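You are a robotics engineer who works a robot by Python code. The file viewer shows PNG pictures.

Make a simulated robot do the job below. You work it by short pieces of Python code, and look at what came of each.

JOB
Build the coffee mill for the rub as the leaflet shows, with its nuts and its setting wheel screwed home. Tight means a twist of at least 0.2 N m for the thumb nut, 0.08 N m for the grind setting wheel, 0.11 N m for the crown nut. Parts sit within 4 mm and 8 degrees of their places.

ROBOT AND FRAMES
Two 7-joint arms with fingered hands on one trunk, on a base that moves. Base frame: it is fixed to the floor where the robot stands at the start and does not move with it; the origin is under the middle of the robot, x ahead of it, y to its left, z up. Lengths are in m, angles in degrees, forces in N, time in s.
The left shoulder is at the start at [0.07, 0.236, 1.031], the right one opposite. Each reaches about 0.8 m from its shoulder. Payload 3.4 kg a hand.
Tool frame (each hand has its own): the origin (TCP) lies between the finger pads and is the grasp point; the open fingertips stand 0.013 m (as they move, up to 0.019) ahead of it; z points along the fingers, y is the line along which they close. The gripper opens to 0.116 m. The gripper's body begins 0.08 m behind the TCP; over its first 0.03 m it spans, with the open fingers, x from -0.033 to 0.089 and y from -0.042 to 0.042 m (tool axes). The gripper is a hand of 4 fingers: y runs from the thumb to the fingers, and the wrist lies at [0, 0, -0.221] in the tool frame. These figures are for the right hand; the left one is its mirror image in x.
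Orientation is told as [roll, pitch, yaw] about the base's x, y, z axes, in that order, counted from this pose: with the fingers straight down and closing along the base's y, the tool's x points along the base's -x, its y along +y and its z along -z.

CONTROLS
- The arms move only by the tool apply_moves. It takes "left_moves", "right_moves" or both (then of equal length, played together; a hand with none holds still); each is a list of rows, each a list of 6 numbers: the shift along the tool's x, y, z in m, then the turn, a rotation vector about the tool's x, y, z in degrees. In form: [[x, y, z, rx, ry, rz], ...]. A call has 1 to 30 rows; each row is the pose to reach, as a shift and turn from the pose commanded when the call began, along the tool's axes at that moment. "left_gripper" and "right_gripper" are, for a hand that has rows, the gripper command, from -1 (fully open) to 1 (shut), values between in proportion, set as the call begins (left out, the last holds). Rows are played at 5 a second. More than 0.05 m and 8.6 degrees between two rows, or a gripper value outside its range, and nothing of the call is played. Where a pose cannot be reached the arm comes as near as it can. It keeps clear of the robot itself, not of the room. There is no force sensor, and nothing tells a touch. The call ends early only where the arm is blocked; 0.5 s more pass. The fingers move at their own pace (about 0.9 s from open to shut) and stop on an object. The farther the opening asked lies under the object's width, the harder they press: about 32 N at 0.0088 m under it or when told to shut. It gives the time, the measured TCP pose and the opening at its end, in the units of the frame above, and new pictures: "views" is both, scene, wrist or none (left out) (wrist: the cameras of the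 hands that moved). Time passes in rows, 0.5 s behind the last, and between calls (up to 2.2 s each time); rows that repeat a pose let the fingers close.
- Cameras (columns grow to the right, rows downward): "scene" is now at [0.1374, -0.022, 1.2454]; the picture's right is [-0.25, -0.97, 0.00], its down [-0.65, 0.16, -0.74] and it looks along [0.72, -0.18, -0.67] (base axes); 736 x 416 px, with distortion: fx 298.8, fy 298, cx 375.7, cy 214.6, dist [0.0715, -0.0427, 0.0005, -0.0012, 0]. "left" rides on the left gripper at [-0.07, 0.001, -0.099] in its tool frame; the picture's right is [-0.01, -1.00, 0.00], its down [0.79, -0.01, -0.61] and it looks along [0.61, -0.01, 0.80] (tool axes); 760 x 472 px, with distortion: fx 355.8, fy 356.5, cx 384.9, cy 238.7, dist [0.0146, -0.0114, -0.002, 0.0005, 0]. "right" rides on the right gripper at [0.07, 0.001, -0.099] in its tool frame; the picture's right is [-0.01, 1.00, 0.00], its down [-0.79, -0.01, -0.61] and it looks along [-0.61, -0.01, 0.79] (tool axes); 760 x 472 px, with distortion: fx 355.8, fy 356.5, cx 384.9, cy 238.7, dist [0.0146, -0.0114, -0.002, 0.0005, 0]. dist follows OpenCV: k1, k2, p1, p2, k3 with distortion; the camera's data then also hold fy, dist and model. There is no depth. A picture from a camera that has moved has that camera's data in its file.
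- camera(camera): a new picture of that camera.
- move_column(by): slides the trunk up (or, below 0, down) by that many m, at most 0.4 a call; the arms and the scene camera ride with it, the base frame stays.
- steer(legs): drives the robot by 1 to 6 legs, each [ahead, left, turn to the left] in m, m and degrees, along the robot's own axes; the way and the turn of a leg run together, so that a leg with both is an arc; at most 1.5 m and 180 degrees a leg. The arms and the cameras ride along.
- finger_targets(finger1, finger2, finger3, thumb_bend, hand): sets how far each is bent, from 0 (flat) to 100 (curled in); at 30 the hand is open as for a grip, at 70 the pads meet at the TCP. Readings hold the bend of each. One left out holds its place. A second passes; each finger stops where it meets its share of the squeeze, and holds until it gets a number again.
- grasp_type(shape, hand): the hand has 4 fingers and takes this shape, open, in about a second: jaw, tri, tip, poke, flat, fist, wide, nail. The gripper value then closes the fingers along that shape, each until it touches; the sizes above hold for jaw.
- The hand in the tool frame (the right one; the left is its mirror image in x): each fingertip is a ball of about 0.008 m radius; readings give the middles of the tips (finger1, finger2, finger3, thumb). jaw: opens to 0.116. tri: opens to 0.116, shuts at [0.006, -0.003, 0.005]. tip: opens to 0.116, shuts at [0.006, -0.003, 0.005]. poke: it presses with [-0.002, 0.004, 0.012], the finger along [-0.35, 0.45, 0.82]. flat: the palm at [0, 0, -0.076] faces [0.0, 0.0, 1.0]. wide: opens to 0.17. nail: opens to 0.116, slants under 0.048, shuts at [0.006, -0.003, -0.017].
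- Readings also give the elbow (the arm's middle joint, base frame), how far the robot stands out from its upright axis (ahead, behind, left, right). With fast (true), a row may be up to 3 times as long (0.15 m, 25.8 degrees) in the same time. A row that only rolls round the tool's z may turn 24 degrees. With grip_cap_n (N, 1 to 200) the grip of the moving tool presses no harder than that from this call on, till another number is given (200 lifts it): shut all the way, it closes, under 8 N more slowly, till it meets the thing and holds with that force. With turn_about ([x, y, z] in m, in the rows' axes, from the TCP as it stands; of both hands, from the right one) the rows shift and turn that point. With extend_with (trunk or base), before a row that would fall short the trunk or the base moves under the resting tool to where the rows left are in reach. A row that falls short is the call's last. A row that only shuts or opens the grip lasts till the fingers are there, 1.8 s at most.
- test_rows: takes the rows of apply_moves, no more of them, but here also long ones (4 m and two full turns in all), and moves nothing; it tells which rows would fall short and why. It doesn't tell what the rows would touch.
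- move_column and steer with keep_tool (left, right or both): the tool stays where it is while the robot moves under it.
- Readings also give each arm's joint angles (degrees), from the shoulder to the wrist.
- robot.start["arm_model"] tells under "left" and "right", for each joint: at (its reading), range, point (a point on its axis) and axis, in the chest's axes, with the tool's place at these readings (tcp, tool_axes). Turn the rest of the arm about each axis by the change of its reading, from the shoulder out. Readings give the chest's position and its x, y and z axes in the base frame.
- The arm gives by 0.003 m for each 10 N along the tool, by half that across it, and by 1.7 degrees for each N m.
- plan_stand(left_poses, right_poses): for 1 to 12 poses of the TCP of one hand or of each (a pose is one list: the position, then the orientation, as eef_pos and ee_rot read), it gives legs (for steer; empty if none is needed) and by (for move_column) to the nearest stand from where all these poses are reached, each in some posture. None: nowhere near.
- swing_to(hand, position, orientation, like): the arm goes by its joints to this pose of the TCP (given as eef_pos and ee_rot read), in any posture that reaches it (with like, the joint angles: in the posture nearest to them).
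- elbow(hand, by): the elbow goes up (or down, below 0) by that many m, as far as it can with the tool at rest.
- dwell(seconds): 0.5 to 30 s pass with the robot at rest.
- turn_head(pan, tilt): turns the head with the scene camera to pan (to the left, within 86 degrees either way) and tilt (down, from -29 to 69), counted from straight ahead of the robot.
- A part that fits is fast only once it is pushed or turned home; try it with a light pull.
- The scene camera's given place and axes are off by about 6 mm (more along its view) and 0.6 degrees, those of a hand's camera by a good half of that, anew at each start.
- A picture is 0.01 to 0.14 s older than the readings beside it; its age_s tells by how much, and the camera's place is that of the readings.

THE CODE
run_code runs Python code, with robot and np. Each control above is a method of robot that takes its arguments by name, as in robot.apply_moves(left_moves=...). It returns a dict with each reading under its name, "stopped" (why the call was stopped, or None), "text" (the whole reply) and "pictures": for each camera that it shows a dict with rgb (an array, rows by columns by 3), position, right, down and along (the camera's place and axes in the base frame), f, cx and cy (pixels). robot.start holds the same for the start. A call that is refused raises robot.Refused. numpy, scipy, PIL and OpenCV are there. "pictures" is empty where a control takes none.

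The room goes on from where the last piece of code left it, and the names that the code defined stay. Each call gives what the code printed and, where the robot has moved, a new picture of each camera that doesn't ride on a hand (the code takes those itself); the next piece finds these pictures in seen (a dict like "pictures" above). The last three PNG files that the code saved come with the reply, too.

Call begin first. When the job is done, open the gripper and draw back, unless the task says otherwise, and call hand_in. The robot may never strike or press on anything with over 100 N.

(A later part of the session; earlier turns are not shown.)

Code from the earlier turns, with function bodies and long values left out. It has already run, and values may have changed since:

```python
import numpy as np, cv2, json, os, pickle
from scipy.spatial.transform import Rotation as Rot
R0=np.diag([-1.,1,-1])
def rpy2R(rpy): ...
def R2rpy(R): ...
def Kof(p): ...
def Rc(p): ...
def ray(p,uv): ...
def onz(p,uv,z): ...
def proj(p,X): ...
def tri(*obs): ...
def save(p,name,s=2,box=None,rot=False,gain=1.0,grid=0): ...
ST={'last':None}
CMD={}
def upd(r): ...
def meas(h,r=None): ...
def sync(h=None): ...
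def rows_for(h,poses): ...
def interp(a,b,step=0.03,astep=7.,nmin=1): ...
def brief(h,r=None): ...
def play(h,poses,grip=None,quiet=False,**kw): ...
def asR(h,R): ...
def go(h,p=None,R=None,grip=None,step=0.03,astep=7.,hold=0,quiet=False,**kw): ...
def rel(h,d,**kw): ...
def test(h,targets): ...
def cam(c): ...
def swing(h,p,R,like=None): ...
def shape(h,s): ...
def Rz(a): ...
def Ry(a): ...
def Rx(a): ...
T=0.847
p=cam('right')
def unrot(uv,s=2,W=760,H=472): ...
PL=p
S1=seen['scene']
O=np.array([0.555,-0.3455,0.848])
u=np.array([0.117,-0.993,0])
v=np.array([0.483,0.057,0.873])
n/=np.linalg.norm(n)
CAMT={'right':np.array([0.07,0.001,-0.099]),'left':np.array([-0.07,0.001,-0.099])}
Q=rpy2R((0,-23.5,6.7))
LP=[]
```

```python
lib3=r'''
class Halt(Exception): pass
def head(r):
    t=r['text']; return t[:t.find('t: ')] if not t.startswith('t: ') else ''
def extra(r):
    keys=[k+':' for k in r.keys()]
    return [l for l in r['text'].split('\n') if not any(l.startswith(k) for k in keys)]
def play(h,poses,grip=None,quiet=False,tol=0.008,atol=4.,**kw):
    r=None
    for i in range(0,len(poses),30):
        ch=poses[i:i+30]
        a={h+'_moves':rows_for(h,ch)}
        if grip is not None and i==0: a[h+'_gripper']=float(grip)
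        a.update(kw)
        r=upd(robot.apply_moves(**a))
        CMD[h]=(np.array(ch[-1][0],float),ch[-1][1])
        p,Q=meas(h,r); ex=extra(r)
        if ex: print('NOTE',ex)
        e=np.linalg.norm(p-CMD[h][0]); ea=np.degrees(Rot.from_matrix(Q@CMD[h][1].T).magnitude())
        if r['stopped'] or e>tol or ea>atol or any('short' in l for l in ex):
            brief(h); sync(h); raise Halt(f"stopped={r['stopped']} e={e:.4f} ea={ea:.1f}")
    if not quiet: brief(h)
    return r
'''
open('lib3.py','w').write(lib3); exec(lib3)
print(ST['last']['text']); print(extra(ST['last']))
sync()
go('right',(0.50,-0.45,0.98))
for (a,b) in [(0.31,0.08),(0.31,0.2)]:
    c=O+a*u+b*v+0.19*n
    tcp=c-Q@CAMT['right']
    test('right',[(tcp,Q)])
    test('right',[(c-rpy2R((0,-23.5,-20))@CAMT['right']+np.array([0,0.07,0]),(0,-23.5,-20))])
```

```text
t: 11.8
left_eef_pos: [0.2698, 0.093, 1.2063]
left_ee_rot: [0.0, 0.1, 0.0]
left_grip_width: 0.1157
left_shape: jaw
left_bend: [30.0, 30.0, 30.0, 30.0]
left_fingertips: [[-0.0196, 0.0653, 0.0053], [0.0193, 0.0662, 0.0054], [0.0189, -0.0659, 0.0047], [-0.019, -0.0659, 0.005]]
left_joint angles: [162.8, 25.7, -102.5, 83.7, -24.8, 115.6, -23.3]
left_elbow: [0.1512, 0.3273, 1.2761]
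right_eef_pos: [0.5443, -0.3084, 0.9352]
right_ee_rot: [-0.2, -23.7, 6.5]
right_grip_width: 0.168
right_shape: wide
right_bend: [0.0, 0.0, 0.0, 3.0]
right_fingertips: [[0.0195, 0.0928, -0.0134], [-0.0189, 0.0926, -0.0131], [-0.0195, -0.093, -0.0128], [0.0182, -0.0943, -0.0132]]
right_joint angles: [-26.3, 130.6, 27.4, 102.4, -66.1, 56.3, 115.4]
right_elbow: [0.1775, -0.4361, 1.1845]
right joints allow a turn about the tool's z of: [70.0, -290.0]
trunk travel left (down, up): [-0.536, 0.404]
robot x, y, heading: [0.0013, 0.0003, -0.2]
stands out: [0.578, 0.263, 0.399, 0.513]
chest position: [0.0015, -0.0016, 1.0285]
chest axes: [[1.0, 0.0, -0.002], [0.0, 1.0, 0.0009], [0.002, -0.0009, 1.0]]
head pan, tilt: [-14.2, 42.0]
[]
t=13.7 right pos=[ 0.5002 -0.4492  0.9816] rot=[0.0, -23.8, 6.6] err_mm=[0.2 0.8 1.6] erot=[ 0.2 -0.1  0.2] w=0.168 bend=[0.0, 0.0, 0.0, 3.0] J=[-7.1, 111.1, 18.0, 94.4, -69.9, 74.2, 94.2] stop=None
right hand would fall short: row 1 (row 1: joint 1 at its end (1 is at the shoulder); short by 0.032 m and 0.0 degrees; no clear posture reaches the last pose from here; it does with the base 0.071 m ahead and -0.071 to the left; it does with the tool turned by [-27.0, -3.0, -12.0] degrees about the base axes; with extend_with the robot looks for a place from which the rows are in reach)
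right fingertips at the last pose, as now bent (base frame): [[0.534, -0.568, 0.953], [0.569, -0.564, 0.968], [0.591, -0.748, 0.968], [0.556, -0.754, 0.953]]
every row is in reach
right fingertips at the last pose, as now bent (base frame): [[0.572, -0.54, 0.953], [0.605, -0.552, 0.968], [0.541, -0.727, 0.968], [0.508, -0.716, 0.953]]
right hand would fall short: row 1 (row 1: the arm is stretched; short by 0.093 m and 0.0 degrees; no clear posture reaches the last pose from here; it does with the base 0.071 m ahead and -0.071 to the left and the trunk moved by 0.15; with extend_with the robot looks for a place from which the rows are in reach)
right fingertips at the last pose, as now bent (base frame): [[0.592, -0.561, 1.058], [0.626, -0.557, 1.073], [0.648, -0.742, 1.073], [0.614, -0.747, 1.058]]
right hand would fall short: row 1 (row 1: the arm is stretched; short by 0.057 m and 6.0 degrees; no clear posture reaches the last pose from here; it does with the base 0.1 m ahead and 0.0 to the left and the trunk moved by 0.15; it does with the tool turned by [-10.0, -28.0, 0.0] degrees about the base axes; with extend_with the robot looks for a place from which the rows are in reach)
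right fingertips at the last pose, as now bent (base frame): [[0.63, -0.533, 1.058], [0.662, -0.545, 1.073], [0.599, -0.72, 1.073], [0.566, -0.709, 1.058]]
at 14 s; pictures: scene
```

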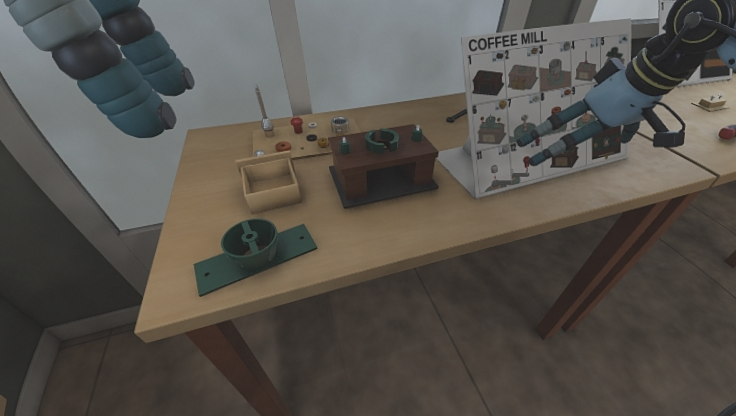

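```python
go('right',(0.33,-0.45,1.0))
r=upd(robot.move_column(by=0.2)); print(extra(r)); sync()
r=upd(robot.steer(legs=[[0.2,-0.05,0]])); print(r['text']); sync()
```

```text
t=15.4 right pos=[ 0.331  -0.4524  1.001 ] rot=[-0.2, -24.0, 6.5] err_mm=[ 1.  -2.4  1. ] erot=[ 0.  -0.3  0. ] w=0.168 bend=[0.0, 0.0, 0.0, 3.0] J=[-27.1, 70.9, 76.4, 122.3, -85.0, 115.7, 100.4] stop=None
[]
t: 20.9
left_eef_pos: [0.468, 0.0442, 1.4068]
left_ee_rot: [0.0, 0.1, 0.1]
left_grip_width: 0.1157
left_shape: jaw
left_bend: [30.0, 30.0, 30.0, 30.0]
left_fingertips: [[-0.0196, 0.0653, 0.0053], [0.0193, 0.0662, 0.0054], [0.0189, -0.0659, 0.0047], [-0.019, -0.0659, 0.005]]
left_joint angles: [163.5, 25.7, -103.4, 83.6, -24.4, 115.4, -24.0]
left_elbow: [0.3488, 0.2783, 1.4736]
right_eef_pos: [0.5272, -0.4999, 1.2016]
right_ee_rot: [0.0, -23.8, 6.6]
right_grip_width: 0.168
right_shape: wide
right_bend: [0.0, 0.0, 0.0, 3.0]
right_fingertips: [[0.0195, 0.0928, -0.0134], [-0.0189, 0.0926, -0.0131], [-0.0195, -0.093, -0.0128], [0.0182, -0.0943, -0.0132]]
right_joint angles: [-29.2, 71.5, 78.3, 122.0, -84.3, 115.4, 100.5]
right_elbow: [0.2448, -0.5534, 1.1727]
trunk travel left (down, up): [-0.735, 0.205]
robot x, y, heading: [0.2026, -0.0512, 0.1]
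stands out: [0.364, 0.263, 0.399, 0.564]
chest position: [0.2, -0.05, 1.2279]
chest axes: [[1.0, 0.0013, -0.0004], [-0.0013, 1.0, 0.001], [0.0004, -0.001, 1.0]]
head pan, tilt: [-14.2, 42.0]
at 21 s; pictures: scene
```

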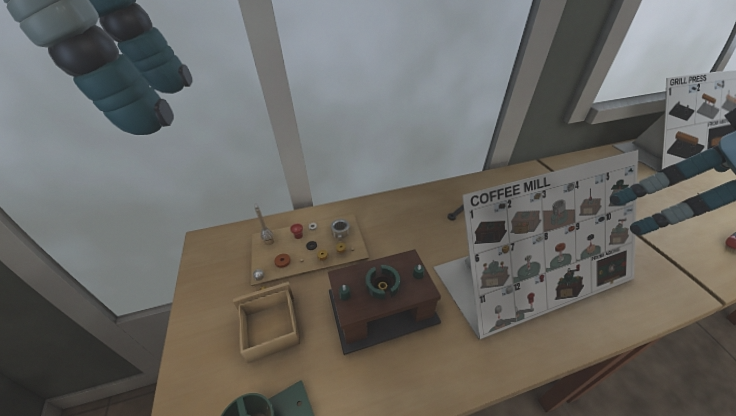

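```python
LP2=[]
for (a,b) in [(0.32,0.205),(0.30,0.075)]:
    c=O+a*u+b*v+0.17*n
    tcp=c-Q@CAMT['right']
    r=test('right',[(tcp,Q)])
    if 'every row is in reach' in r['text']:
        go('right',tcp,Q); LP2.append(cam('right'))
for i in range(len(LP2)): save(LP2[i],f'l{i}',s=2.5,rot=True,gain=1.4,box=(80,0,680,430))
```

```text
every row is in reach
right fingertips at the last pose, as now bent (base frame): [[0.615, -0.569, 1.051], [0.65, -0.565, 1.066], [0.671, -0.75, 1.067], [0.637, -0.755, 1.052]]
t=23.2 right pos=[ 0.6475 -0.6586  1.0488] rot=[0.1, -23.7, 6.6] err_mm=[ 0.5 -0.7  2. ] erot=[ 0.1 -0.2 -0.1] w=0.168 bend=[0.0, 0.0, 0.0, 3.0] J=[-35.8, 82.4, 47.2, 80.2, -89.2, 77.8, 67.6] stop=None
every row is in reach
right fingertips at the last pose, as now bent (base frame): [[0.55, -0.557, 0.937], [0.585, -0.553, 0.953], [0.607, -0.737, 0.953], [0.572, -0.743, 0.938]]
t=24.8 right pos=[ 0.5837 -0.6456  0.9323] rot=[-0.2, -23.8, 6.8] err_mm=[ 1.8 -0.2 -1. ] erot=[-0.1 -0.3  0. ] w=0.168 bend=[0.0, 0.0, 0.0, 3.0] J=[-43.9, 63.2, 47.5, 92.4, -99.2, 69.2, 64.6] stop=None
at 25 s; pictures: scene, l0.png, l1.png
```

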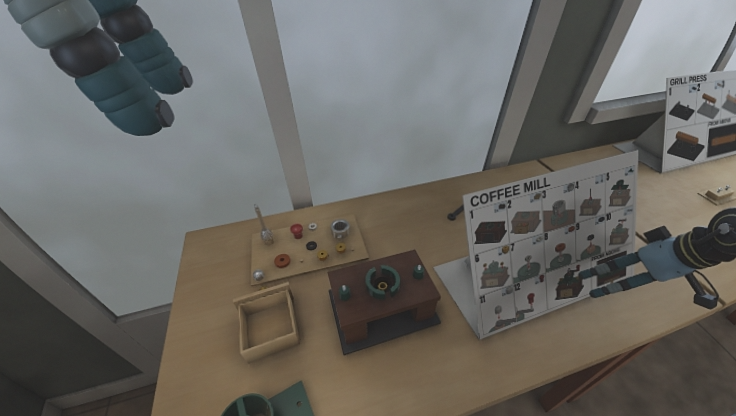

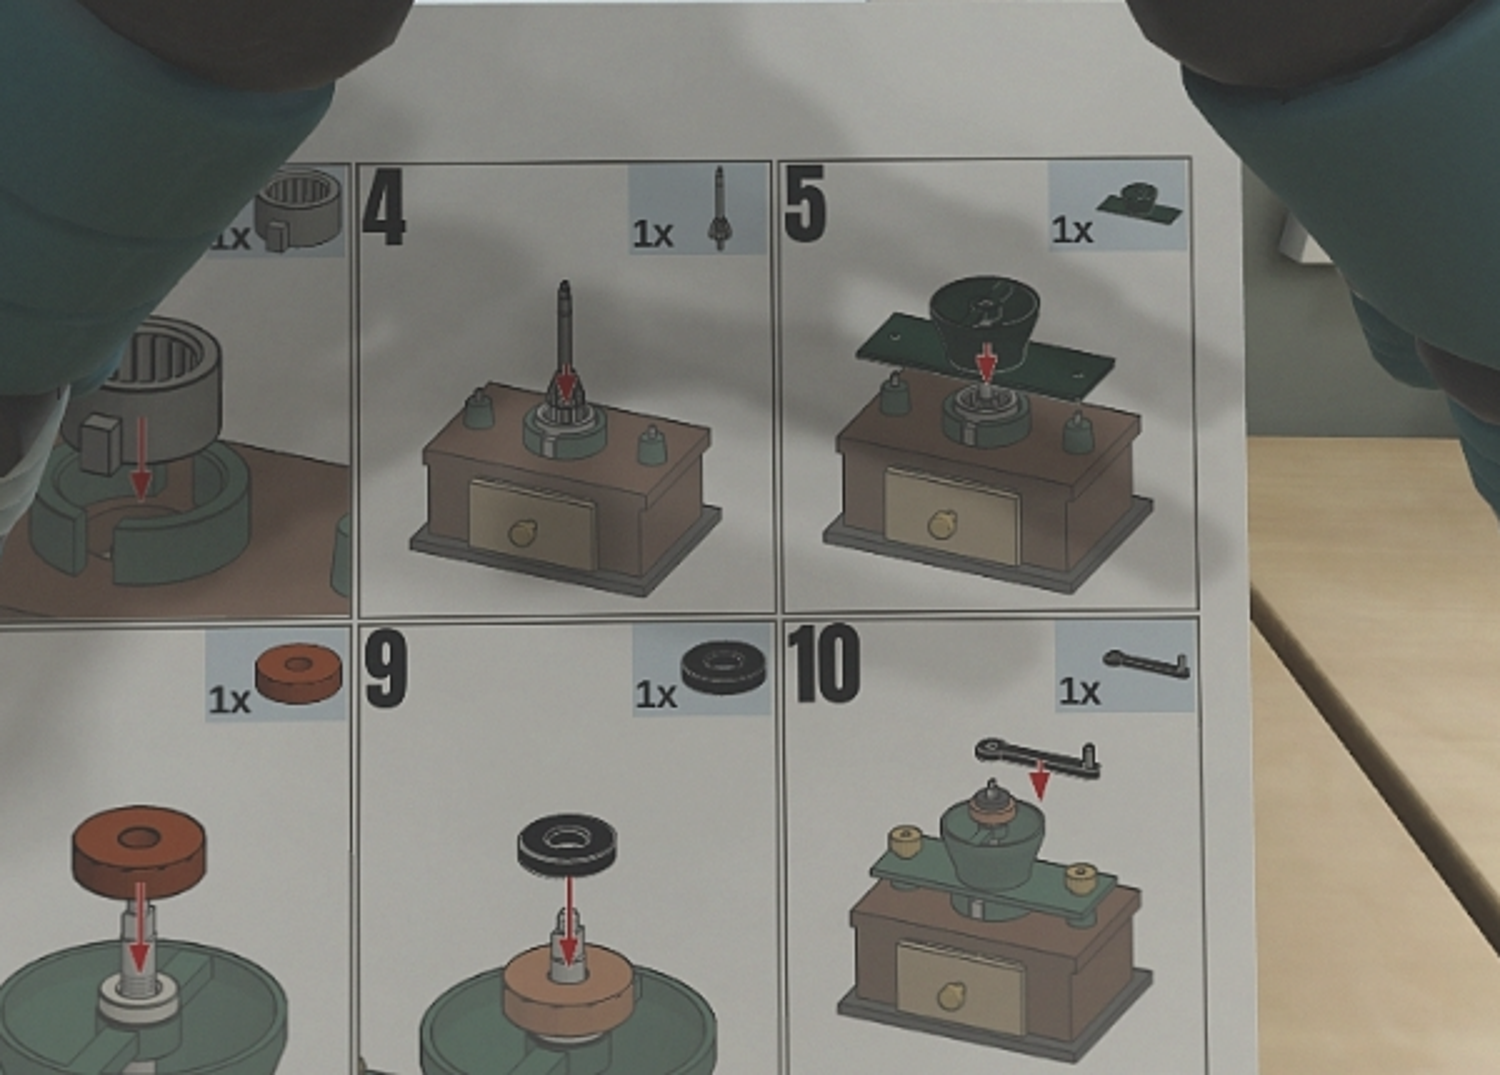

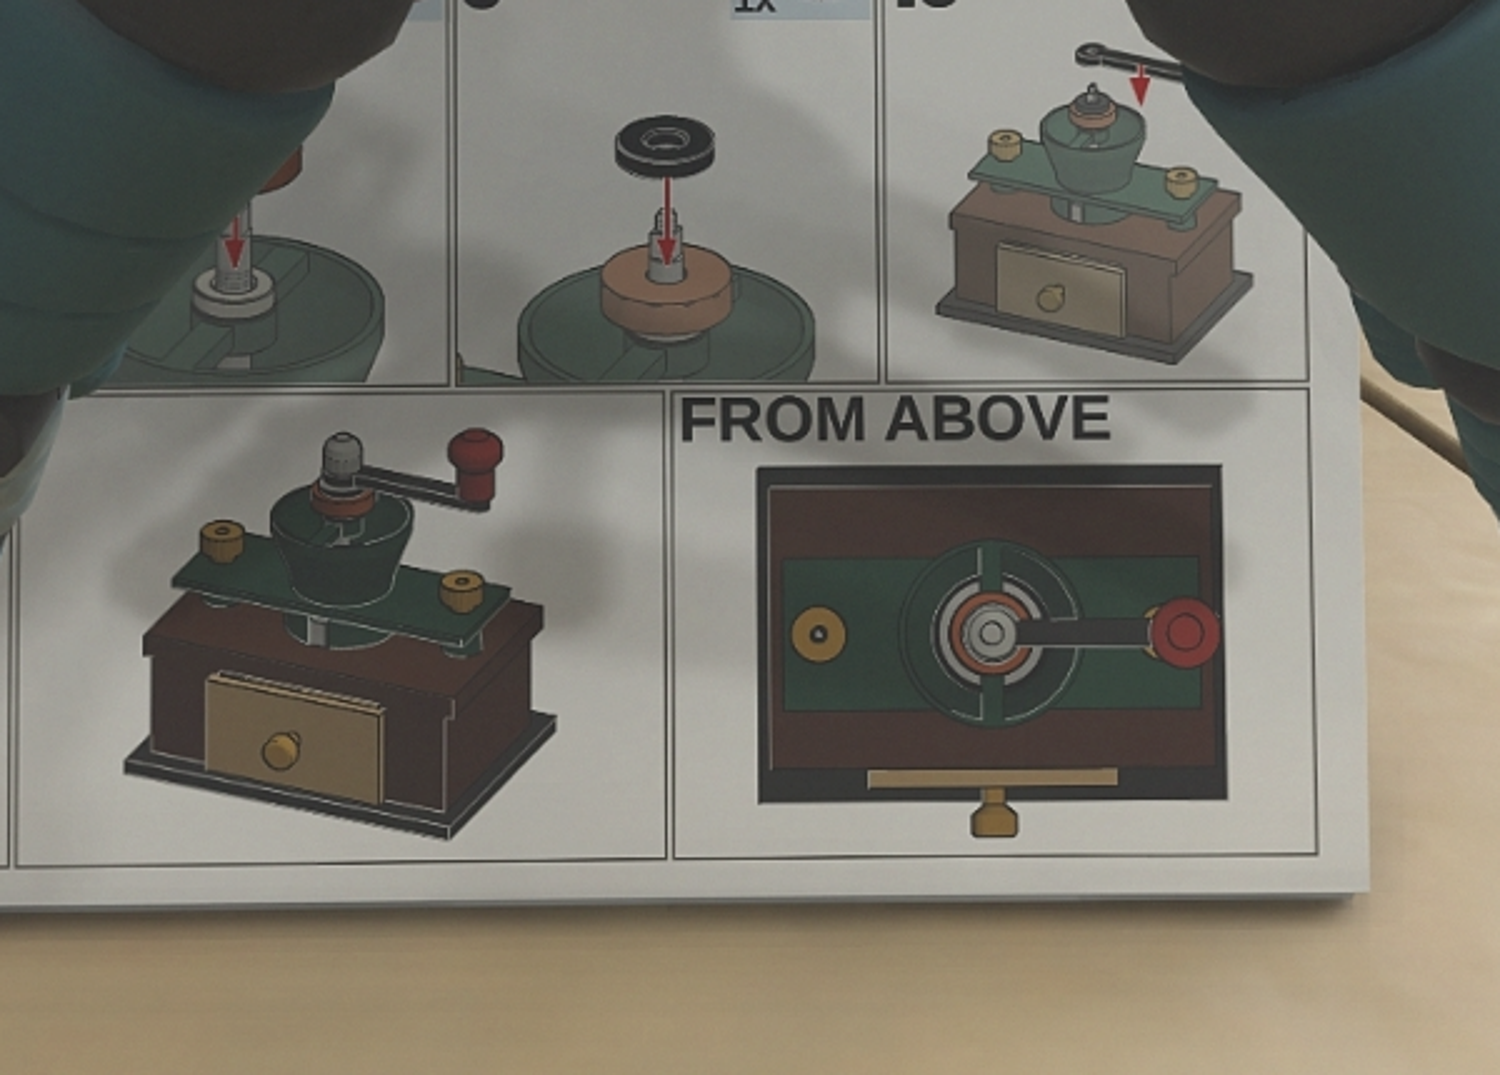

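```python
go('right',(0.53,-0.50,1.05))
go('right',(0.56,-0.35,1.18),(0,0,0))
ims=[]
for pan,tilt in [(60,35),(-60,35),(0,60)]:
    r=upd(robot.turn_head(pan=pan,tilt=tilt)); ims.append(r['pictures']['scene']['rgb'])
save(np.vstack(ims[:2]),'a',s=1.3,gain=1.3)
save(ims[2],'b',s=2,gain=1.3)
```

```text
t=26.8 right pos=[ 0.5326 -0.5014  1.0482] rot=[-0.4, -23.5, 6.9] err_mm=[ 2.6 -1.4 -1.8] erot=[-0.4 -0.   0. ] w=0.168 bend=[0.0, 0.0, 0.0, 3.0] J=[-45.7, 51.7, 67.6, 133.0, -101.0, 94.2, 90.6] stop=None
t=28.9 right pos=[ 0.5609 -0.3517  1.1792] rot=[-0.2, 0.0, -0.1] err_mm=[ 0.9 -1.7 -0.8] erot=[-0.2  0.  -0.1] w=0.168 bend=[0.0, 0.0, 0.0, 3.0] J=[-37.0, 106.9, 65.7, 118.8, -64.3, 106.5, 136.2] stop=None
at 35 s; pictures: scene, a.png, b.png
```

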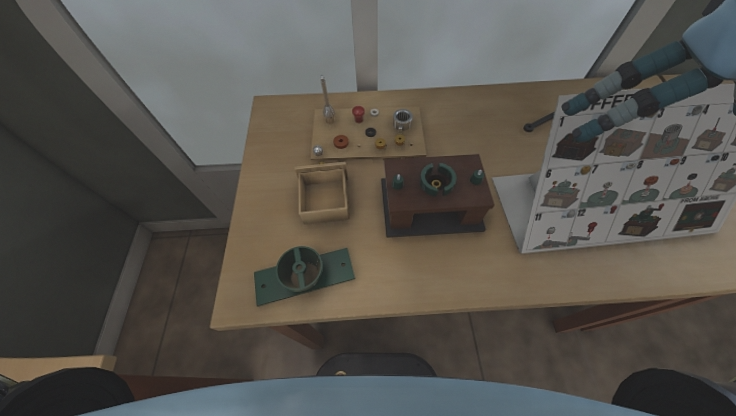

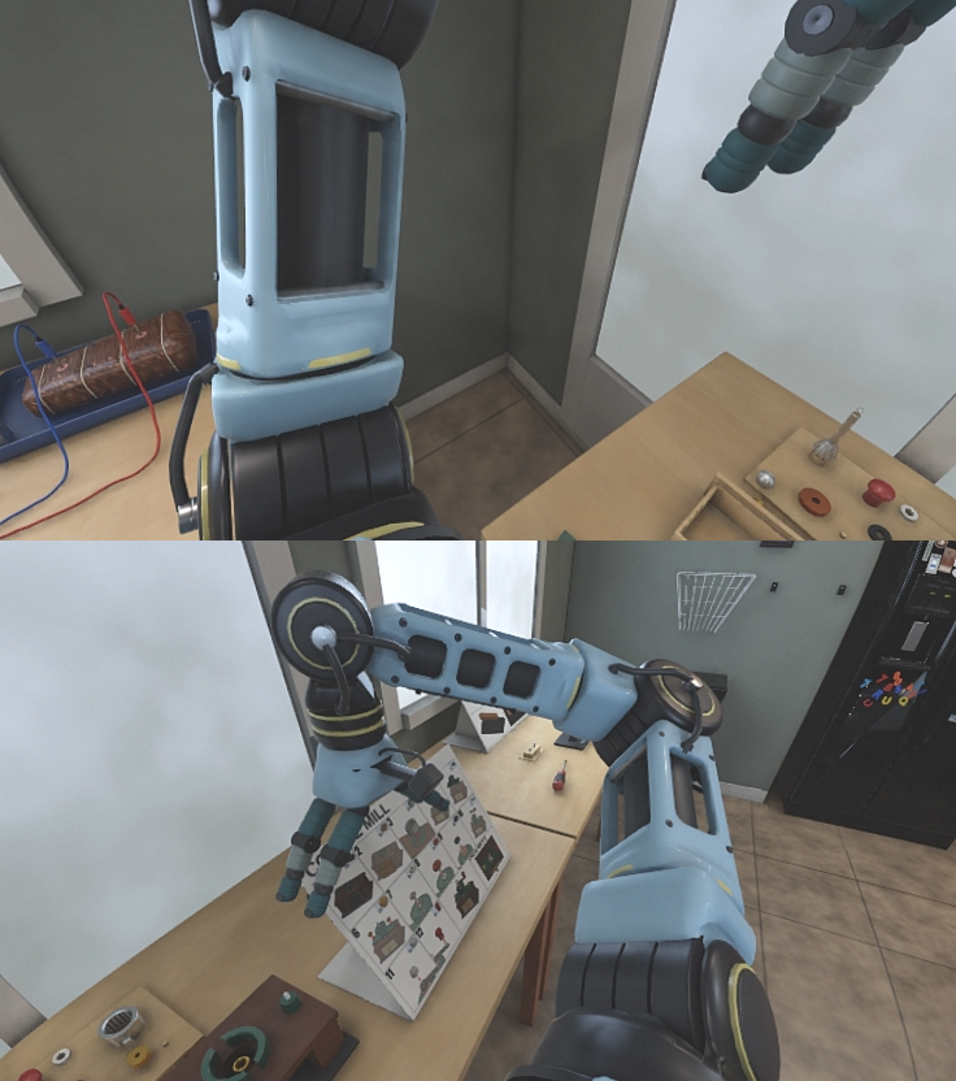

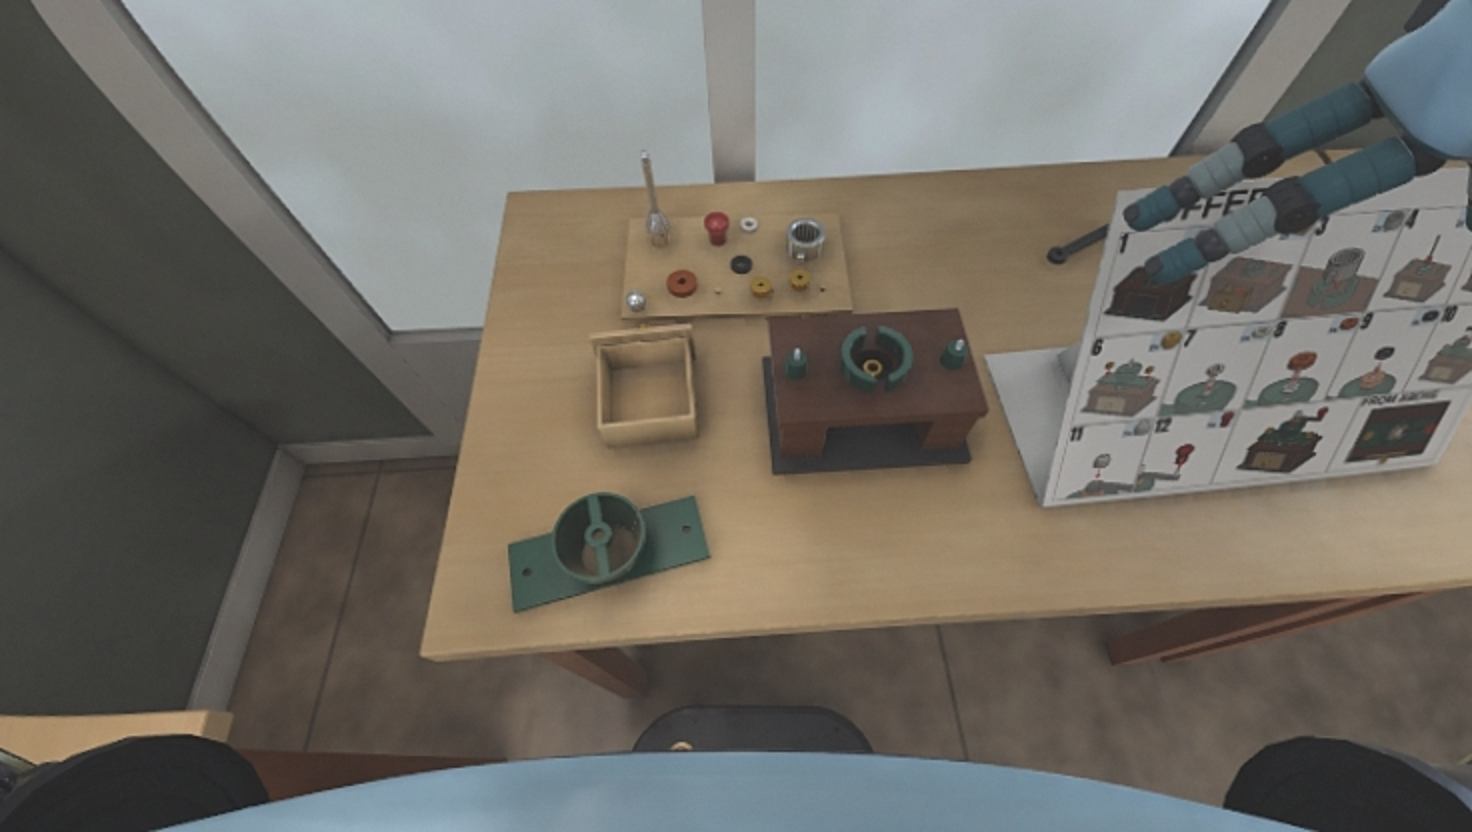

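```python
S2=seen['scene']
for nme,uv,z in [('leg',(632,696),0),('leg',(645,675),0),('legR',(1115,660),0),('baseL',(635,750),0.2),('baseR',(872,750),0.2),('baseF',(750,706),0.2),('corner',(421,655),T),('farL',(508,192),T),('farR',(1170,157),T),
   ('shaft',(658,238),T+.01),('knob',(716,238),T+.01),('wwash',(749,224),T+.01),('ring',(805,250),T+.01),('bwash',(741,264),T+.01),('wheel',(681,283),T+.015),('nutA',(761,287),T+.02),('nutB',(799,279),T+.02),('crown',(636,300),T+.02),('crank',(1056,256),T+.005),('drawer',(645,378),T+.05),('hopper',(598,535),T+.05),('mill',(877,355),T+.1)]:
    print(nme,onz(S2,np.array(uv)/2-.25,z))
print(S2['position'])
```

```text
leg [0.4759 0.2089 0.    ]
leg [0.5173 0.1851 0.    ]
legR [ 0.5547 -0.8467  0.    ]
baseL [0.3676 0.1574 0.2   ]
baseR [ 0.3677 -0.2621  0.2   ]
baseF [ 0.4366 -0.0458  0.2   ]
corner [0.4188 0.2438 0.847 ]
farL [1.0352 0.2919 0.847 ]
farR [ 1.1071 -0.6535  0.847 ]
shaft [0.9368 0.0745 0.857 ]
knob [ 0.9373 -0.0018  0.857 ]
wwash [ 0.9637 -0.0452  0.857 ]
ring [ 0.9155 -0.1183  0.857 ]
bwash [ 0.8906 -0.0352  0.857 ]
wheel [0.853 0.039 0.862]
nutA [ 0.8419 -0.0604  0.867 ]
nutB [ 0.8551 -0.1075  0.867 ]
crown [0.8203 0.0908 0.867 ]
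crank [ 0.9064 -0.4404  0.852 ]
drawer [0.6846 0.0635 0.897 ]
hopper [0.5109 0.09   0.897 ]
mill [ 0.6772 -0.1715  0.947 ]
[ 0.3211 -0.0502  1.4175]
at 35 s; pictures: none, as the robot has not moved
```

```python
go('right',(0.55,-0.25,1.2),(0,0,0))
r=upd(robot.steer(legs=[[0.11,-0.065,0]])); print(r['robot x, y, heading'],r['stopped'],r['chest position'],r['stands out']); sync()
brief('left');brief('right')
test('left',[((0.62,0.12,1.15),(0,0,0)),((0.62,0.12,1.15),(0,0,-90)),((0.62,0.12,1.15),(0,0,-179))])
test('left',[((0.62,0.12,1.15),(0,0,0)),((0.62,0.12,1.15),(0,0,90)),((0.62,0.12,1.15),(0,0,179))])
print(ST['last']['text'])
```

```text
t=36.9 right pos=[ 0.5509 -0.2483  1.199 ] rot=[-0.2, 0.0, -0.1] err_mm=[ 0.9  1.7 -1. ] erot=[-0.2  0.  -0.1] w=0.168 bend=[0.0, 0.0, 0.0, 3.0] J=[-39.6, 123.5, 72.3, 119.5, -54.5, 99.0, 151.6] stop=None
[0.3081, -0.1142, 0.0] None [0.3082, -0.114, 1.2292] [0.4, 0.263, 0.4, 0.518]
t=39.0 left pos=[ 0.5764 -0.0209  1.4071] rot=[-0.1, 0.1, 0.1] err_mm=[0. 0. 0.] erot=[0. 0. 0.] w=0.1157 bend=[30.0, 30.0, 30.0, 30.0] J=[163.5, 25.6, -103.4, 83.7, -24.4, 115.3, -23.9] stop=None
t=39.0 right pos=[ 0.6596 -0.3148  1.1975] rot=[-0.2, 0.0, -0.1] err_mm=[0. 0. 0.] erot=[0. 0. 0.] w=0.168 bend=[0.0, 0.0, 0.0, 3.0] J=[-39.7, 123.6, 72.3, 119.5, -54.6, 99.0, 151.6] stop=None
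left hand would fall short: row 3 (row 3: joint 6, 7 at its end (1 is at the shoulder); short by 0.002 m and 26.0 degrees; another posture of the arm reaches the last pose; with extend_with the robot looks for a place from which the rows are in reach)
left fingertips at the last pose, as now bent (base frame): [[0.602, 0.055, 1.145], [0.64, 0.055, 1.145], [0.637, 0.187, 1.145], [0.599, 0.187, 1.145]]
every row is in reach
left fingertips at the last pose, as now bent (base frame): [[0.599, 0.055, 1.145], [0.637, 0.055, 1.145], [0.64, 0.187, 1.145], [0.602, 0.187, 1.145]]
t: 39.0
left_eef_pos: [0.5764, -0.0209, 1.4071]
left_ee_rot: [-0.1, 0.1, 0.1]
left_grip_width: 0.1157
left_shape: jaw
left_bend: [30.0, 30.0, 30.0, 30.0]
left_fingertips: [[-0.0196, 0.0653, 0.0053], [0.0193, 0.0662, 0.0054], [0.0189, -0.0659, 0.0047], [-0.019, -0.0659, 0.005]]
left_joint angles: [163.5, 25.6, -103.4, 83.7, -24.4, 115.3, -23.9]
left_elbow: [0.4562, 0.213, 1.4766]
right_eef_pos: [0.6596, -0.3148, 1.1975]
right_ee_rot: [-0.2, 0.0, -0.1]
right_grip_width: 0.168
right_shape: wide
right_bend: [0.0, 0.0, 0.0, 3.0]
right_fingertips: [[0.0195, 0.0928, -0.0134], [-0.0189, 0.0926, -0.0131], [-0.0195, -0.093, -0.0128], [0.0182, -0.0943, -0.0132]]
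right_joint angles: [-39.7, 123.6, 72.3, 119.5, -54.6, 99.0, 151.6]
right_elbow: [0.4929, -0.5623, 1.3555]
trunk travel left (down, up): [-0.735, 0.205]
robot x, y, heading: [0.3081, -0.1142, 0.0]
stands out: [0.4, 0.263, 0.4, 0.518]
chest position: [0.3082, -0.114, 1.2292]
chest axes: [[1.0, 0.0013, -0.0013], [-0.0013, 1.0, 0.0003], [0.0013, -0.0003, 1.0]]
head pan, tilt: [0.0, 59.9]
at 39 s; pictures: scene
```

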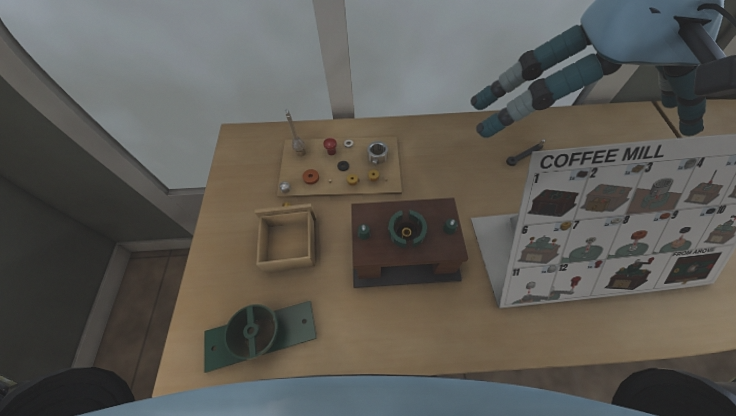

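```python
lib4=r'''
AM=robot.start['arm_model']
def chest(r=None):
    r=r or ST['last']; A=np.array(r['chest axes'],float).T; u_,s_,vt=np.linalg.svd(A); return np.array(r['chest position'],float),u_@vt
def fk(h,q,r=None,full=False):
    m=AM[h]; Rm=np.eye(3); t=np.zeros(3); pts=[]
    for i in range(7):
        P=np.array(m['point'][i]); a=np.array(m['axis'][i]); a=a/np.linalg.norm(a)
        pts.append(Rm@P+t)
        Ri=Rot.from_rotvec(a*np.radians(q[i]-m['at'][i])).as_matrix()
        t=Rm@(P-Ri@P)+t; Rm=Rm@Ri
    p=Rm@np.array(m['tcp'])+t; Q=Rm@np.array(m['tool_axes']).T
    c,C=chest(r)
    if full: return c+C@p,C@Q,[c+C@x for x in pts]
    return c+C@p,C@Q
from scipy.optimize import least_squares
def ik(h,p,R,q0,w=1e-4):
    Q=asR(h,R); rg=np.array(AM[h]['range']); q0=np.clip(np.array(q0,float),rg[:,0]+1,rg[:,1]-1)
    def f(q):
        pp,QQ=fk(h,q); return np.r_[(pp-p)*10,Rot.from_matrix(QQ@Q.T).as_rotvec(),w*(q-q0)]
    s=least_squares(f,q0,bounds=(rg[:,0],rg[:,1])); return s.x,np.linalg.norm(s.fun[:6])
'''
open('lib4.py','w').write(lib4); exec(lib4)
for h in ['left','right']:
    p,Q=fk(h,ST['last'][h+'_joint angles']); print(p,R2rpy(Q),meas(h)[0])
for sg in [(1,1,-1,1,-1,1,-1),(1,1,1,1,1,1,1),(1,1,-1,1,1,1,1)]:
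    q=np.array(ST['last']['right_joint angles'])*sg
    p,Q=fk('left',q); print(sg,p,R2rpy(Q))
rng=np.random.default_rng(0)
for k in range(10):
    rg=np.array(AM['left']['range']); q,e=ik('left',np.array([0.62,0.12,1.15]),(0,0,179),rng.uniform(rg[:,0],rg[:,1]))
    if e<0.01: print(np.round(q),fk('left',q,full=True)[2][3])
```

```text
[ 0.5743 -0.02    1.4082] [-0.1391 -0.1293  0.2183] [ 0.5764 -0.0209  1.4071]
[ 0.6571 -0.3129  1.1992] [-0.2927 -0.1048 -0.0059] [ 0.6596 -0.3148  1.1975]
(1, 1, -1, 1, -1, 1, -1) [0.4967 0.2522 1.0069] [-76.1129  42.886   53.7715]
(1, 1, 1, 1, 1, 1, 1) [0.6565 0.0864 1.1993] [  -0.2944    0.1075 -179.8555]
(1, 1, -1, 1, 1, 1, 1) [0.1776 0.3118 1.1543] [-120.0627  -12.0771  -53.0538]
[ 170.   61. -143.  133.  -53.   87.  143.] [0.424  0.3535 1.3707]
[-30. 111.  59. 133. -58.  96. 149.] [0.4497 0.3689 1.3271]
[  7. 141.  16. 133. -37.  71. 128.] [0.3786 0.2899 1.4476]
at 39 s; pictures: none, as the robot has not moved
```

```python
try:
    r=swing('left',(0.66,0.12,1.22),(0,0,180),like=[-39.7,123.6,72.3,119.5,-54.6,99,151.6])
    print(r['text'])
except robot.Refused as e: print('ref',e)
```

```text
t=44.6 left pos=[0.6611 0.1209 1.2201] rot=[0.2, 0.2, 179.9] err_mm=[1.1 0.9 0.1] erot=[-0.2 -0.2 -0.1] w=0.1157 bend=[30.0, 30.0, 30.0, 30.0] J=[-32.1, 119.7, 66.6, 116.8, -53.3, 102.7, 144.9] stop=None
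t: 44.6
left_eef_pos: [0.6611, 0.1209, 1.2201]
left_ee_rot: [0.2, 0.2, 179.9]
left_grip_width: 0.1157
left_shape: jaw
left_bend: [30.0, 30.0, 30.0, 30.0]
left_fingertips: [[-0.0196, 0.0653, 0.0053], [0.0193, 0.0662, 0.0054], [0.0189, -0.0659, 0.0047], [-0.019, -0.0659, 0.005]]
left_joint angles: [-32.1, 119.7, 66.6, 116.8, -53.3, 102.7, 144.9]
left_elbow: [0.4718, 0.3469, 1.3566]
right_eef_pos: [0.66, -0.3144, 1.1973]
right_ee_rot: [-0.3, 0.0, -0.1]
right_grip_width: 0.168
right_shape: wide
right_bend: [0.0, 0.0, 0.0, 3.0]
right_fingertips: [[0.0195, 0.0928, -0.0134], [-0.0189, 0.0926, -0.0131], [-0.0195, -0.093, -0.0128], [0.0182, -0.0943, -0.0132]]
right_joint angles: [-39.9, 123.5, 72.6, 119.6, -54.6, 99.1, 151.7]
right_elbow: [0.4929, -0.5623, 1.3555]
trunk travel left (down, up): [-0.735, 0.205]
robot x, y, heading: [0.3082, -0.1142, 0.0]
stands out: [0.402, 0.263, 0.532, 0.517]
chest position: [0.3093, -0.1139, 1.2293]
chest axes: [[1.0, 0.0012, -0.002], [-0.0012, 1.0, -0.0001], [0.002, 0.0001, 1.0]]
head pan, tilt: [0.0, 59.9]
at 45 s; pictures: scene
```

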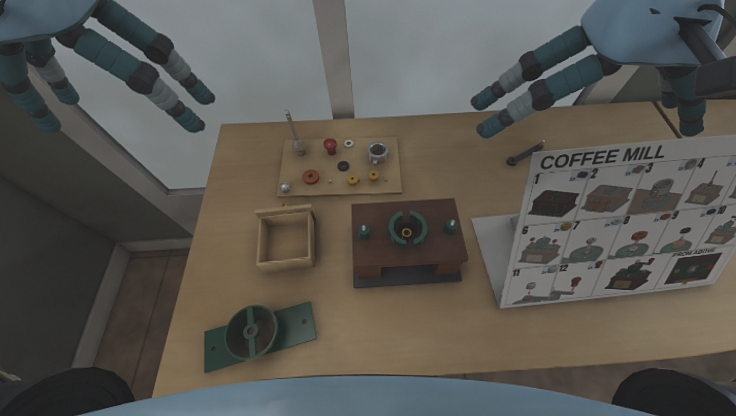

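```python
lib5=r'''
CAMT={'right':np.array([0.07,0.001,-0.099]),'left':np.array([-0.07,0.001,-0.099])}
CAMA={'right':np.array([-0.61,-0.01,0.79]),'left':np.array([0.61,-0.01,0.79])}
def ori(h,az,tilt=0):
    # az: heading the camera looks toward (deg); tilt>0: camera looks more steeply down, <0 more level
    Q=Rz(az)@Ry(tilt)@R0
    return Q if h=='right' else Q@Rz(180)
def lookpose(h,X,d,az,tilt=0):
    Q=ori(h,az,tilt); c=np.array(X,float)-d*(Q@CAMA[h]); return c-Q@CAMT[h],Q
PICS={}
def snap(h,name=None):
    r=robot.camera(camera=h); p=dict(r['pictures'][h]); p['cam']=h
    if h+'_eef_pos' in r: upd(r)
    if h!='scene':
        p['tcp'],p['Q']=meas(h); p['cmd']=CMD[h]; p['tips']=ST['last'][h+'_fingertips']; p['J']=ST['last'][h+'_joint angles']
    if name: PICS[name]=p
    return p
'''
open('lib5.py','w').write(lib5); exec(lib5)
M=np.array([0.677,-0.172,0.945])
go('right',(0.64,-0.17,1.17),ori('right',0))
for nm,az,tl,d in [('m0',0,0,0.21),('m1',0,25,0.21),('m2',0,-20,0.24)]:
    pp,Q=lookpose('right',M,d,az,tl); print(pp)
    r=test('right',[(pp,Q)])
    if 'every row' in r['text']:
        go('right',pp,Q,hold=2); save(snap('right',nm),nm,rot=True,gain=1.3)
```

```text
t=47.0 right pos=[ 0.6414 -0.1797  1.1731] rot=[0.1, -0.2, -0.1] err_mm=[ 1.4 -9.7  3.1] erot=[ 0.1 -0.2 -0.1] w=0.168 bend=[0.0, 0.0, 0.0, 3.0] J=[-53.5, 146.2, 86.3, 116.8, -55.7, 91.2, 172.6] stop=None
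Traceback (most recent call last):
  File "code15", line 22, in <module>
    go('right',(0.64,-0.17,1.17),ori('right',0))
    ~~^^^^^^^^^^^^^^^^^^^^^^^^^^^^^^^^^^^^^^^^^^
Halt: stopped=None e=0.0103 ea=0.2
at 47 s; pictures: scene
```

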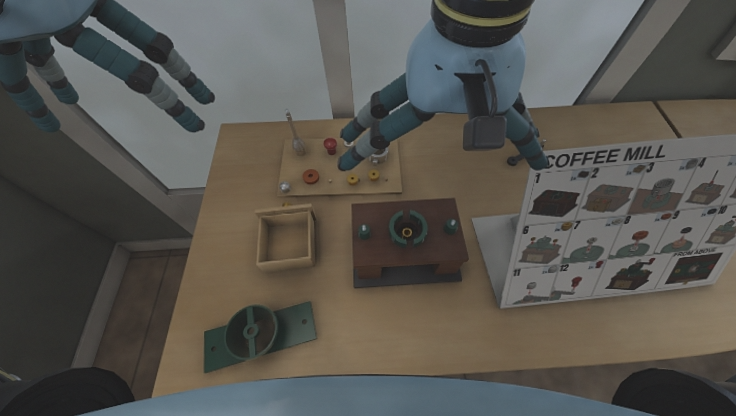

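```python
def ok(h,targets,verbose=True):
    ps=[(np.array(p,float),asR(h,R)) for p,R in targets]
    r=robot.test_rows(**{h+'_moves':rows_for(h,ps)})
    good='every row is in reach' in r['text']
    if not good and verbose: print(r['text'].split('\n')[0])
    return good
go('right',(0.64,-0.18,1.15),ori('right',20))
for nm,az,tl,d in [('m0',15,0,0.21),('m1',15,25,0.21),('m2',15,-20,0.24)]:
    pp,Q=lookpose('right',M,d,az,tl); print(pp)
    if ok('right',[(pp,Q)]):
        go('right',pp,Q,hold=2); save(snap('right',nm),nm,rot=True,gain=1.3)
```

```text
t=48.2 right pos=[ 0.6381 -0.1813  1.1484] rot=[0.1, 0.2, 20.3] err_mm=[-1.9 -1.3 -1.6] erot=[0.  0.2 0.3] w=0.168 bend=[0.0, 0.0, 0.0, 3.0] J=[-48.8, 146.5, 77.9, 119.8, -54.5, 84.2, 150.6] stop=None
[ 0.6206 -0.186   1.0119]
t=49.9 right pos=[ 0.6198 -0.1848  1.0104] rot=[0.2, 0.2, 15.2] err_mm=[-0.8  1.2 -1.5] erot=[0.1 0.2 0.2] w=0.168 bend=[0.0, 0.0, 0.0, 3.0] J=[-65.8, 146.7, 69.5, 131.1, -78.6, 72.0, 167.2] stop=None
[ 0.6532 -0.1772  1.0302]
right hand would fall short: row 1 (row 1: joint 1, 2 at its end (1 is at the shoulder); short by 0.034 m and 23.0 degrees; another posture of the arm reaches the last pose; with extend_with the robot looks for a place from which the rows are in reach)
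[ 0.5774 -0.1972  1.004 ]
right hand would fall short: row 1 (row 1: joint 2, 7 at its end (1 is at the shoulder); short by 0.035 m and 15.0 degrees; the last pose is in reach with the trunk moved by 0.15 m; with extend_with the robot looks for a place from which the rows are in reach)
at 50 s; pictures: scene, m0.png
```

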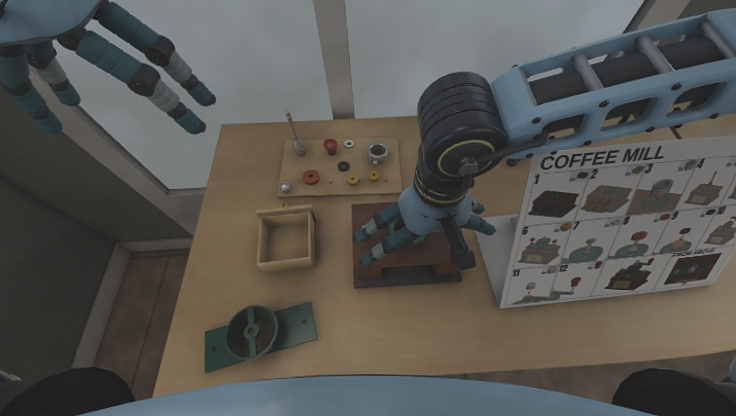

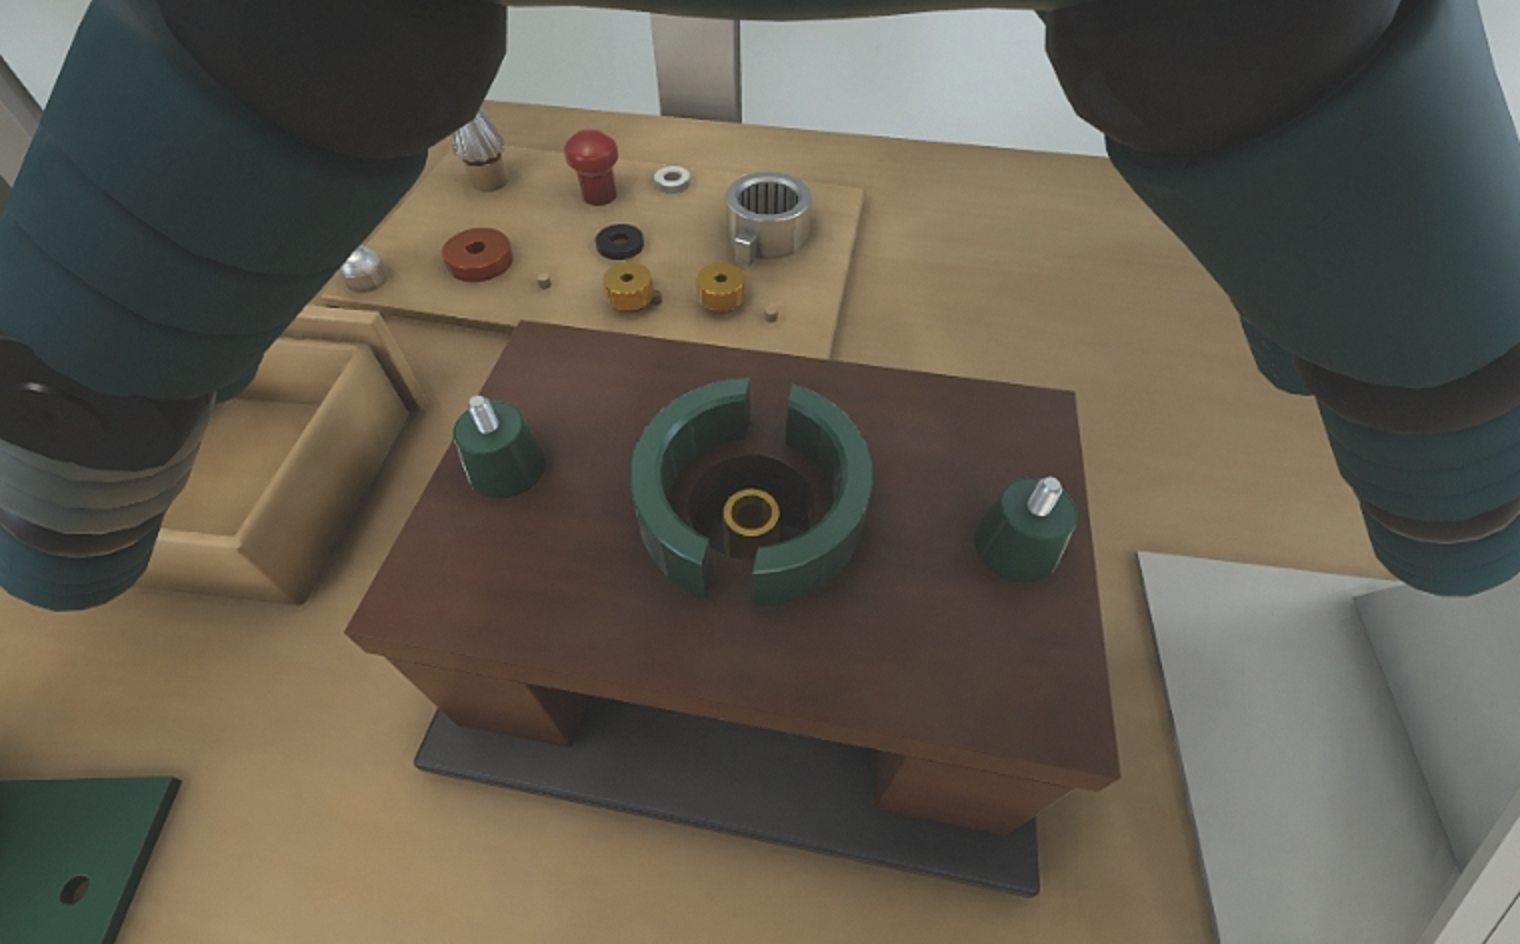

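```python
go('right',(0.66,-0.2,1.18),ori('right',30))
def branchB(q):
    q=np.array(q,float).copy(); q[0]+=180; q[1]=180-q[1]; q[2]-=180; return q
for h in ['right','left']:
    q=branchB(ST['last'][h+'_joint angles']); print(q,fk(h,q)[0],R2rpy(fk(h,q)[1]))
try:
    swing('right',(0.68,-0.22,1.22),ori('right',30),like=branchB(ST['last']['right_joint angles']))
    swing('left',(0.68,0.12,1.22),ori('left',-30),like=branchB(ST['last']['left_joint angles']))
except robot.Refused as e: print('ref',e)
```

```text
t=51.7 right pos=[ 0.6598 -0.1997  1.1786] rot=[0.0, 0.1, 30.1] err_mm=[-0.2  0.3 -1.4] erot=[-0.1  0.1  0.1] w=0.168 bend=[0.0, 0.0, 0.0, 3.0] J=[-48.7, 143.8, 79.9, 114.5, -53.8, 90.4, 135.5] stop=None
[ 131.3   36.2 -100.1  114.5  -53.8   90.4  135.5] [ 0.6568 -0.1994  1.1796] [ 0.0897  0.0562 30.0111]
[ 147.9   60.3 -113.4  117.   -53.3  102.6  145. ] [0.6573 0.121  1.2197] [  0.1954   0.2769 179.9964]
ref it found no way there; nothing moved
at 52 s; pictures: scene
```

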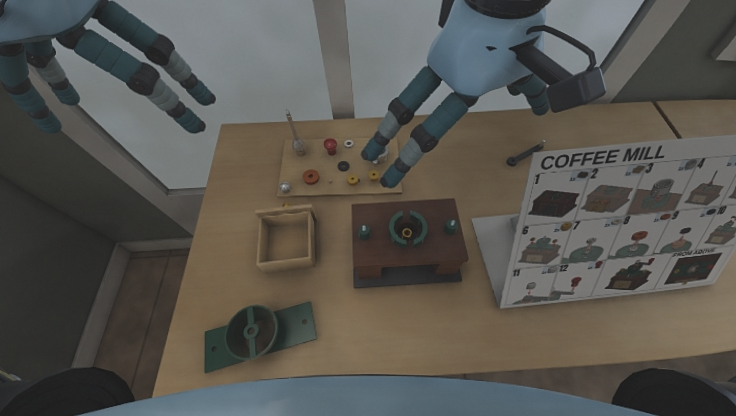

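```python
r=upd(robot.move_column(by=0.12)); sync()
go('right',(0.62,-0.42,1.36),ori('right',30))
for h,pp,az in [('right',(0.62,-0.42,1.38),30),('left',(0.64,0.17,1.38),-30)]:
    try:
        swing(h,pp,ori(h,az),like=[140,60,-110,117,-53,102,110])
    except robot.Refused as e: print('ref',h,e)
```

```text
t=56.0 right pos=[ 0.6207 -0.423   1.3616] rot=[0.3, 0.0, 30.0] err_mm=[ 0.7 -3.   1.6] erot=[0.3 0.2 0. ] w=0.168 bend=[0.0, 0.0, 0.0, 3.0] J=[-20.3, 105.8, 62.0, 118.6, -54.0, 115.6, 108.3] stop=None
t=61.4 right pos=[ 0.6201 -0.4193  1.3791] rot=[-0.1, 0.1, 30.0] err_mm=[ 0.1  0.7 -0.9] erot=[-0.1  0.   0. ] w=0.168 bend=[0.0, 0.0, 0.0, 3.0] J=[166.5, 70.4, -124.0, 115.9, -51.2, 115.2, 106.9] stop=None
t=65.9 left pos=[0.6395 0.1689 1.3792] rot=[0.3, -0.1, 150.1] err_mm=[-0.5 -1.1 -0.8] erot=[-0.2  0.2  0.1] w=0.1157 bend=[30.0, 30.0, 30.0, 30.0] J=[150.7, 66.9, -109.0, 112.9, -52.6, 114.6, 110.5] stop=None
at 66 s; pictures: scene
```

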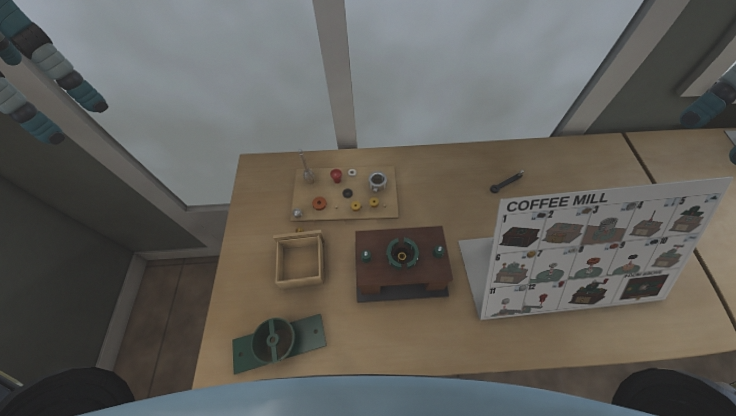

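```python
L0=json.load(open('pics/000_left.json')); print(L0)
for k in ['position','right','down','along','dist']: L0[k]=np.array(L0[k])
for nme,uv,zs in [('basefront',(840,35),[0.2,0.3]),('colfront',(835,260),[0.2,0.3]),('baseback',(740,350),[.2,.3]),('chestbot',(850,343),[0.75,0.8,0.85,0.9]),('chestedge',(850,600),[1.05,1.1,1.13])]:
    for z in zs: print(nme,onz(L0,np.array(uv)/2,z))
print(robot.plan_stand(left_poses=[[0.937,0.075,0.93,0,0,150],[0.937,0.075,1.1,0,0,150],[0.915,-0.118,0.87,0,0,150],[0.677,-0.172,1.1,0,0,150],[0.51,0.09,0.9,0,0,90]])['text'])
```

```text
{'position': [0.3389, 0.0916, 1.3054], 'right': [0.0123, -0.9999, 0.0014], 'down': [-0.7951, -0.009, 0.6063], 'along': [-0.6062, -0.0086, -0.7953], 'f': 355.8, 'cx': 384.9, 'cy': 238.7, 'fy': 356.5, 'dist': [0.0146, -0.0114, -0.002, 0.0005, 0], 'model': 'radial', 'age_s': 0.038}
basefront [ 0.2297 -0.0038  0.2   ]
basefront [0.2396 0.0048 0.3   ]
colfront [-0.0713 -0.0181  0.2   ]
colfront [-0.0342 -0.0082  0.3   ]
baseback [-0.2299  0.1342  0.2   ]
baseback [-0.1784  0.1304  0.3   ]
chestbot [0.0608 0.0187 0.75  ]
chestbot [0.0858 0.0252 0.8   ]
chestbot [0.1109 0.0318 0.85  ]
chestbot [0.1359 0.0384 0.9   ]
chestedge [0.0647 0.0462 1.05  ]
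chestedge [0.1184 0.0551 1.1   ]
chestedge [0.1506 0.0604 1.13  ]
legs: [[0.075, 0.0, 0.0], [0.0, 0.0, -30.0]]
by: 0.0
at 66 s; pictures: scene
```

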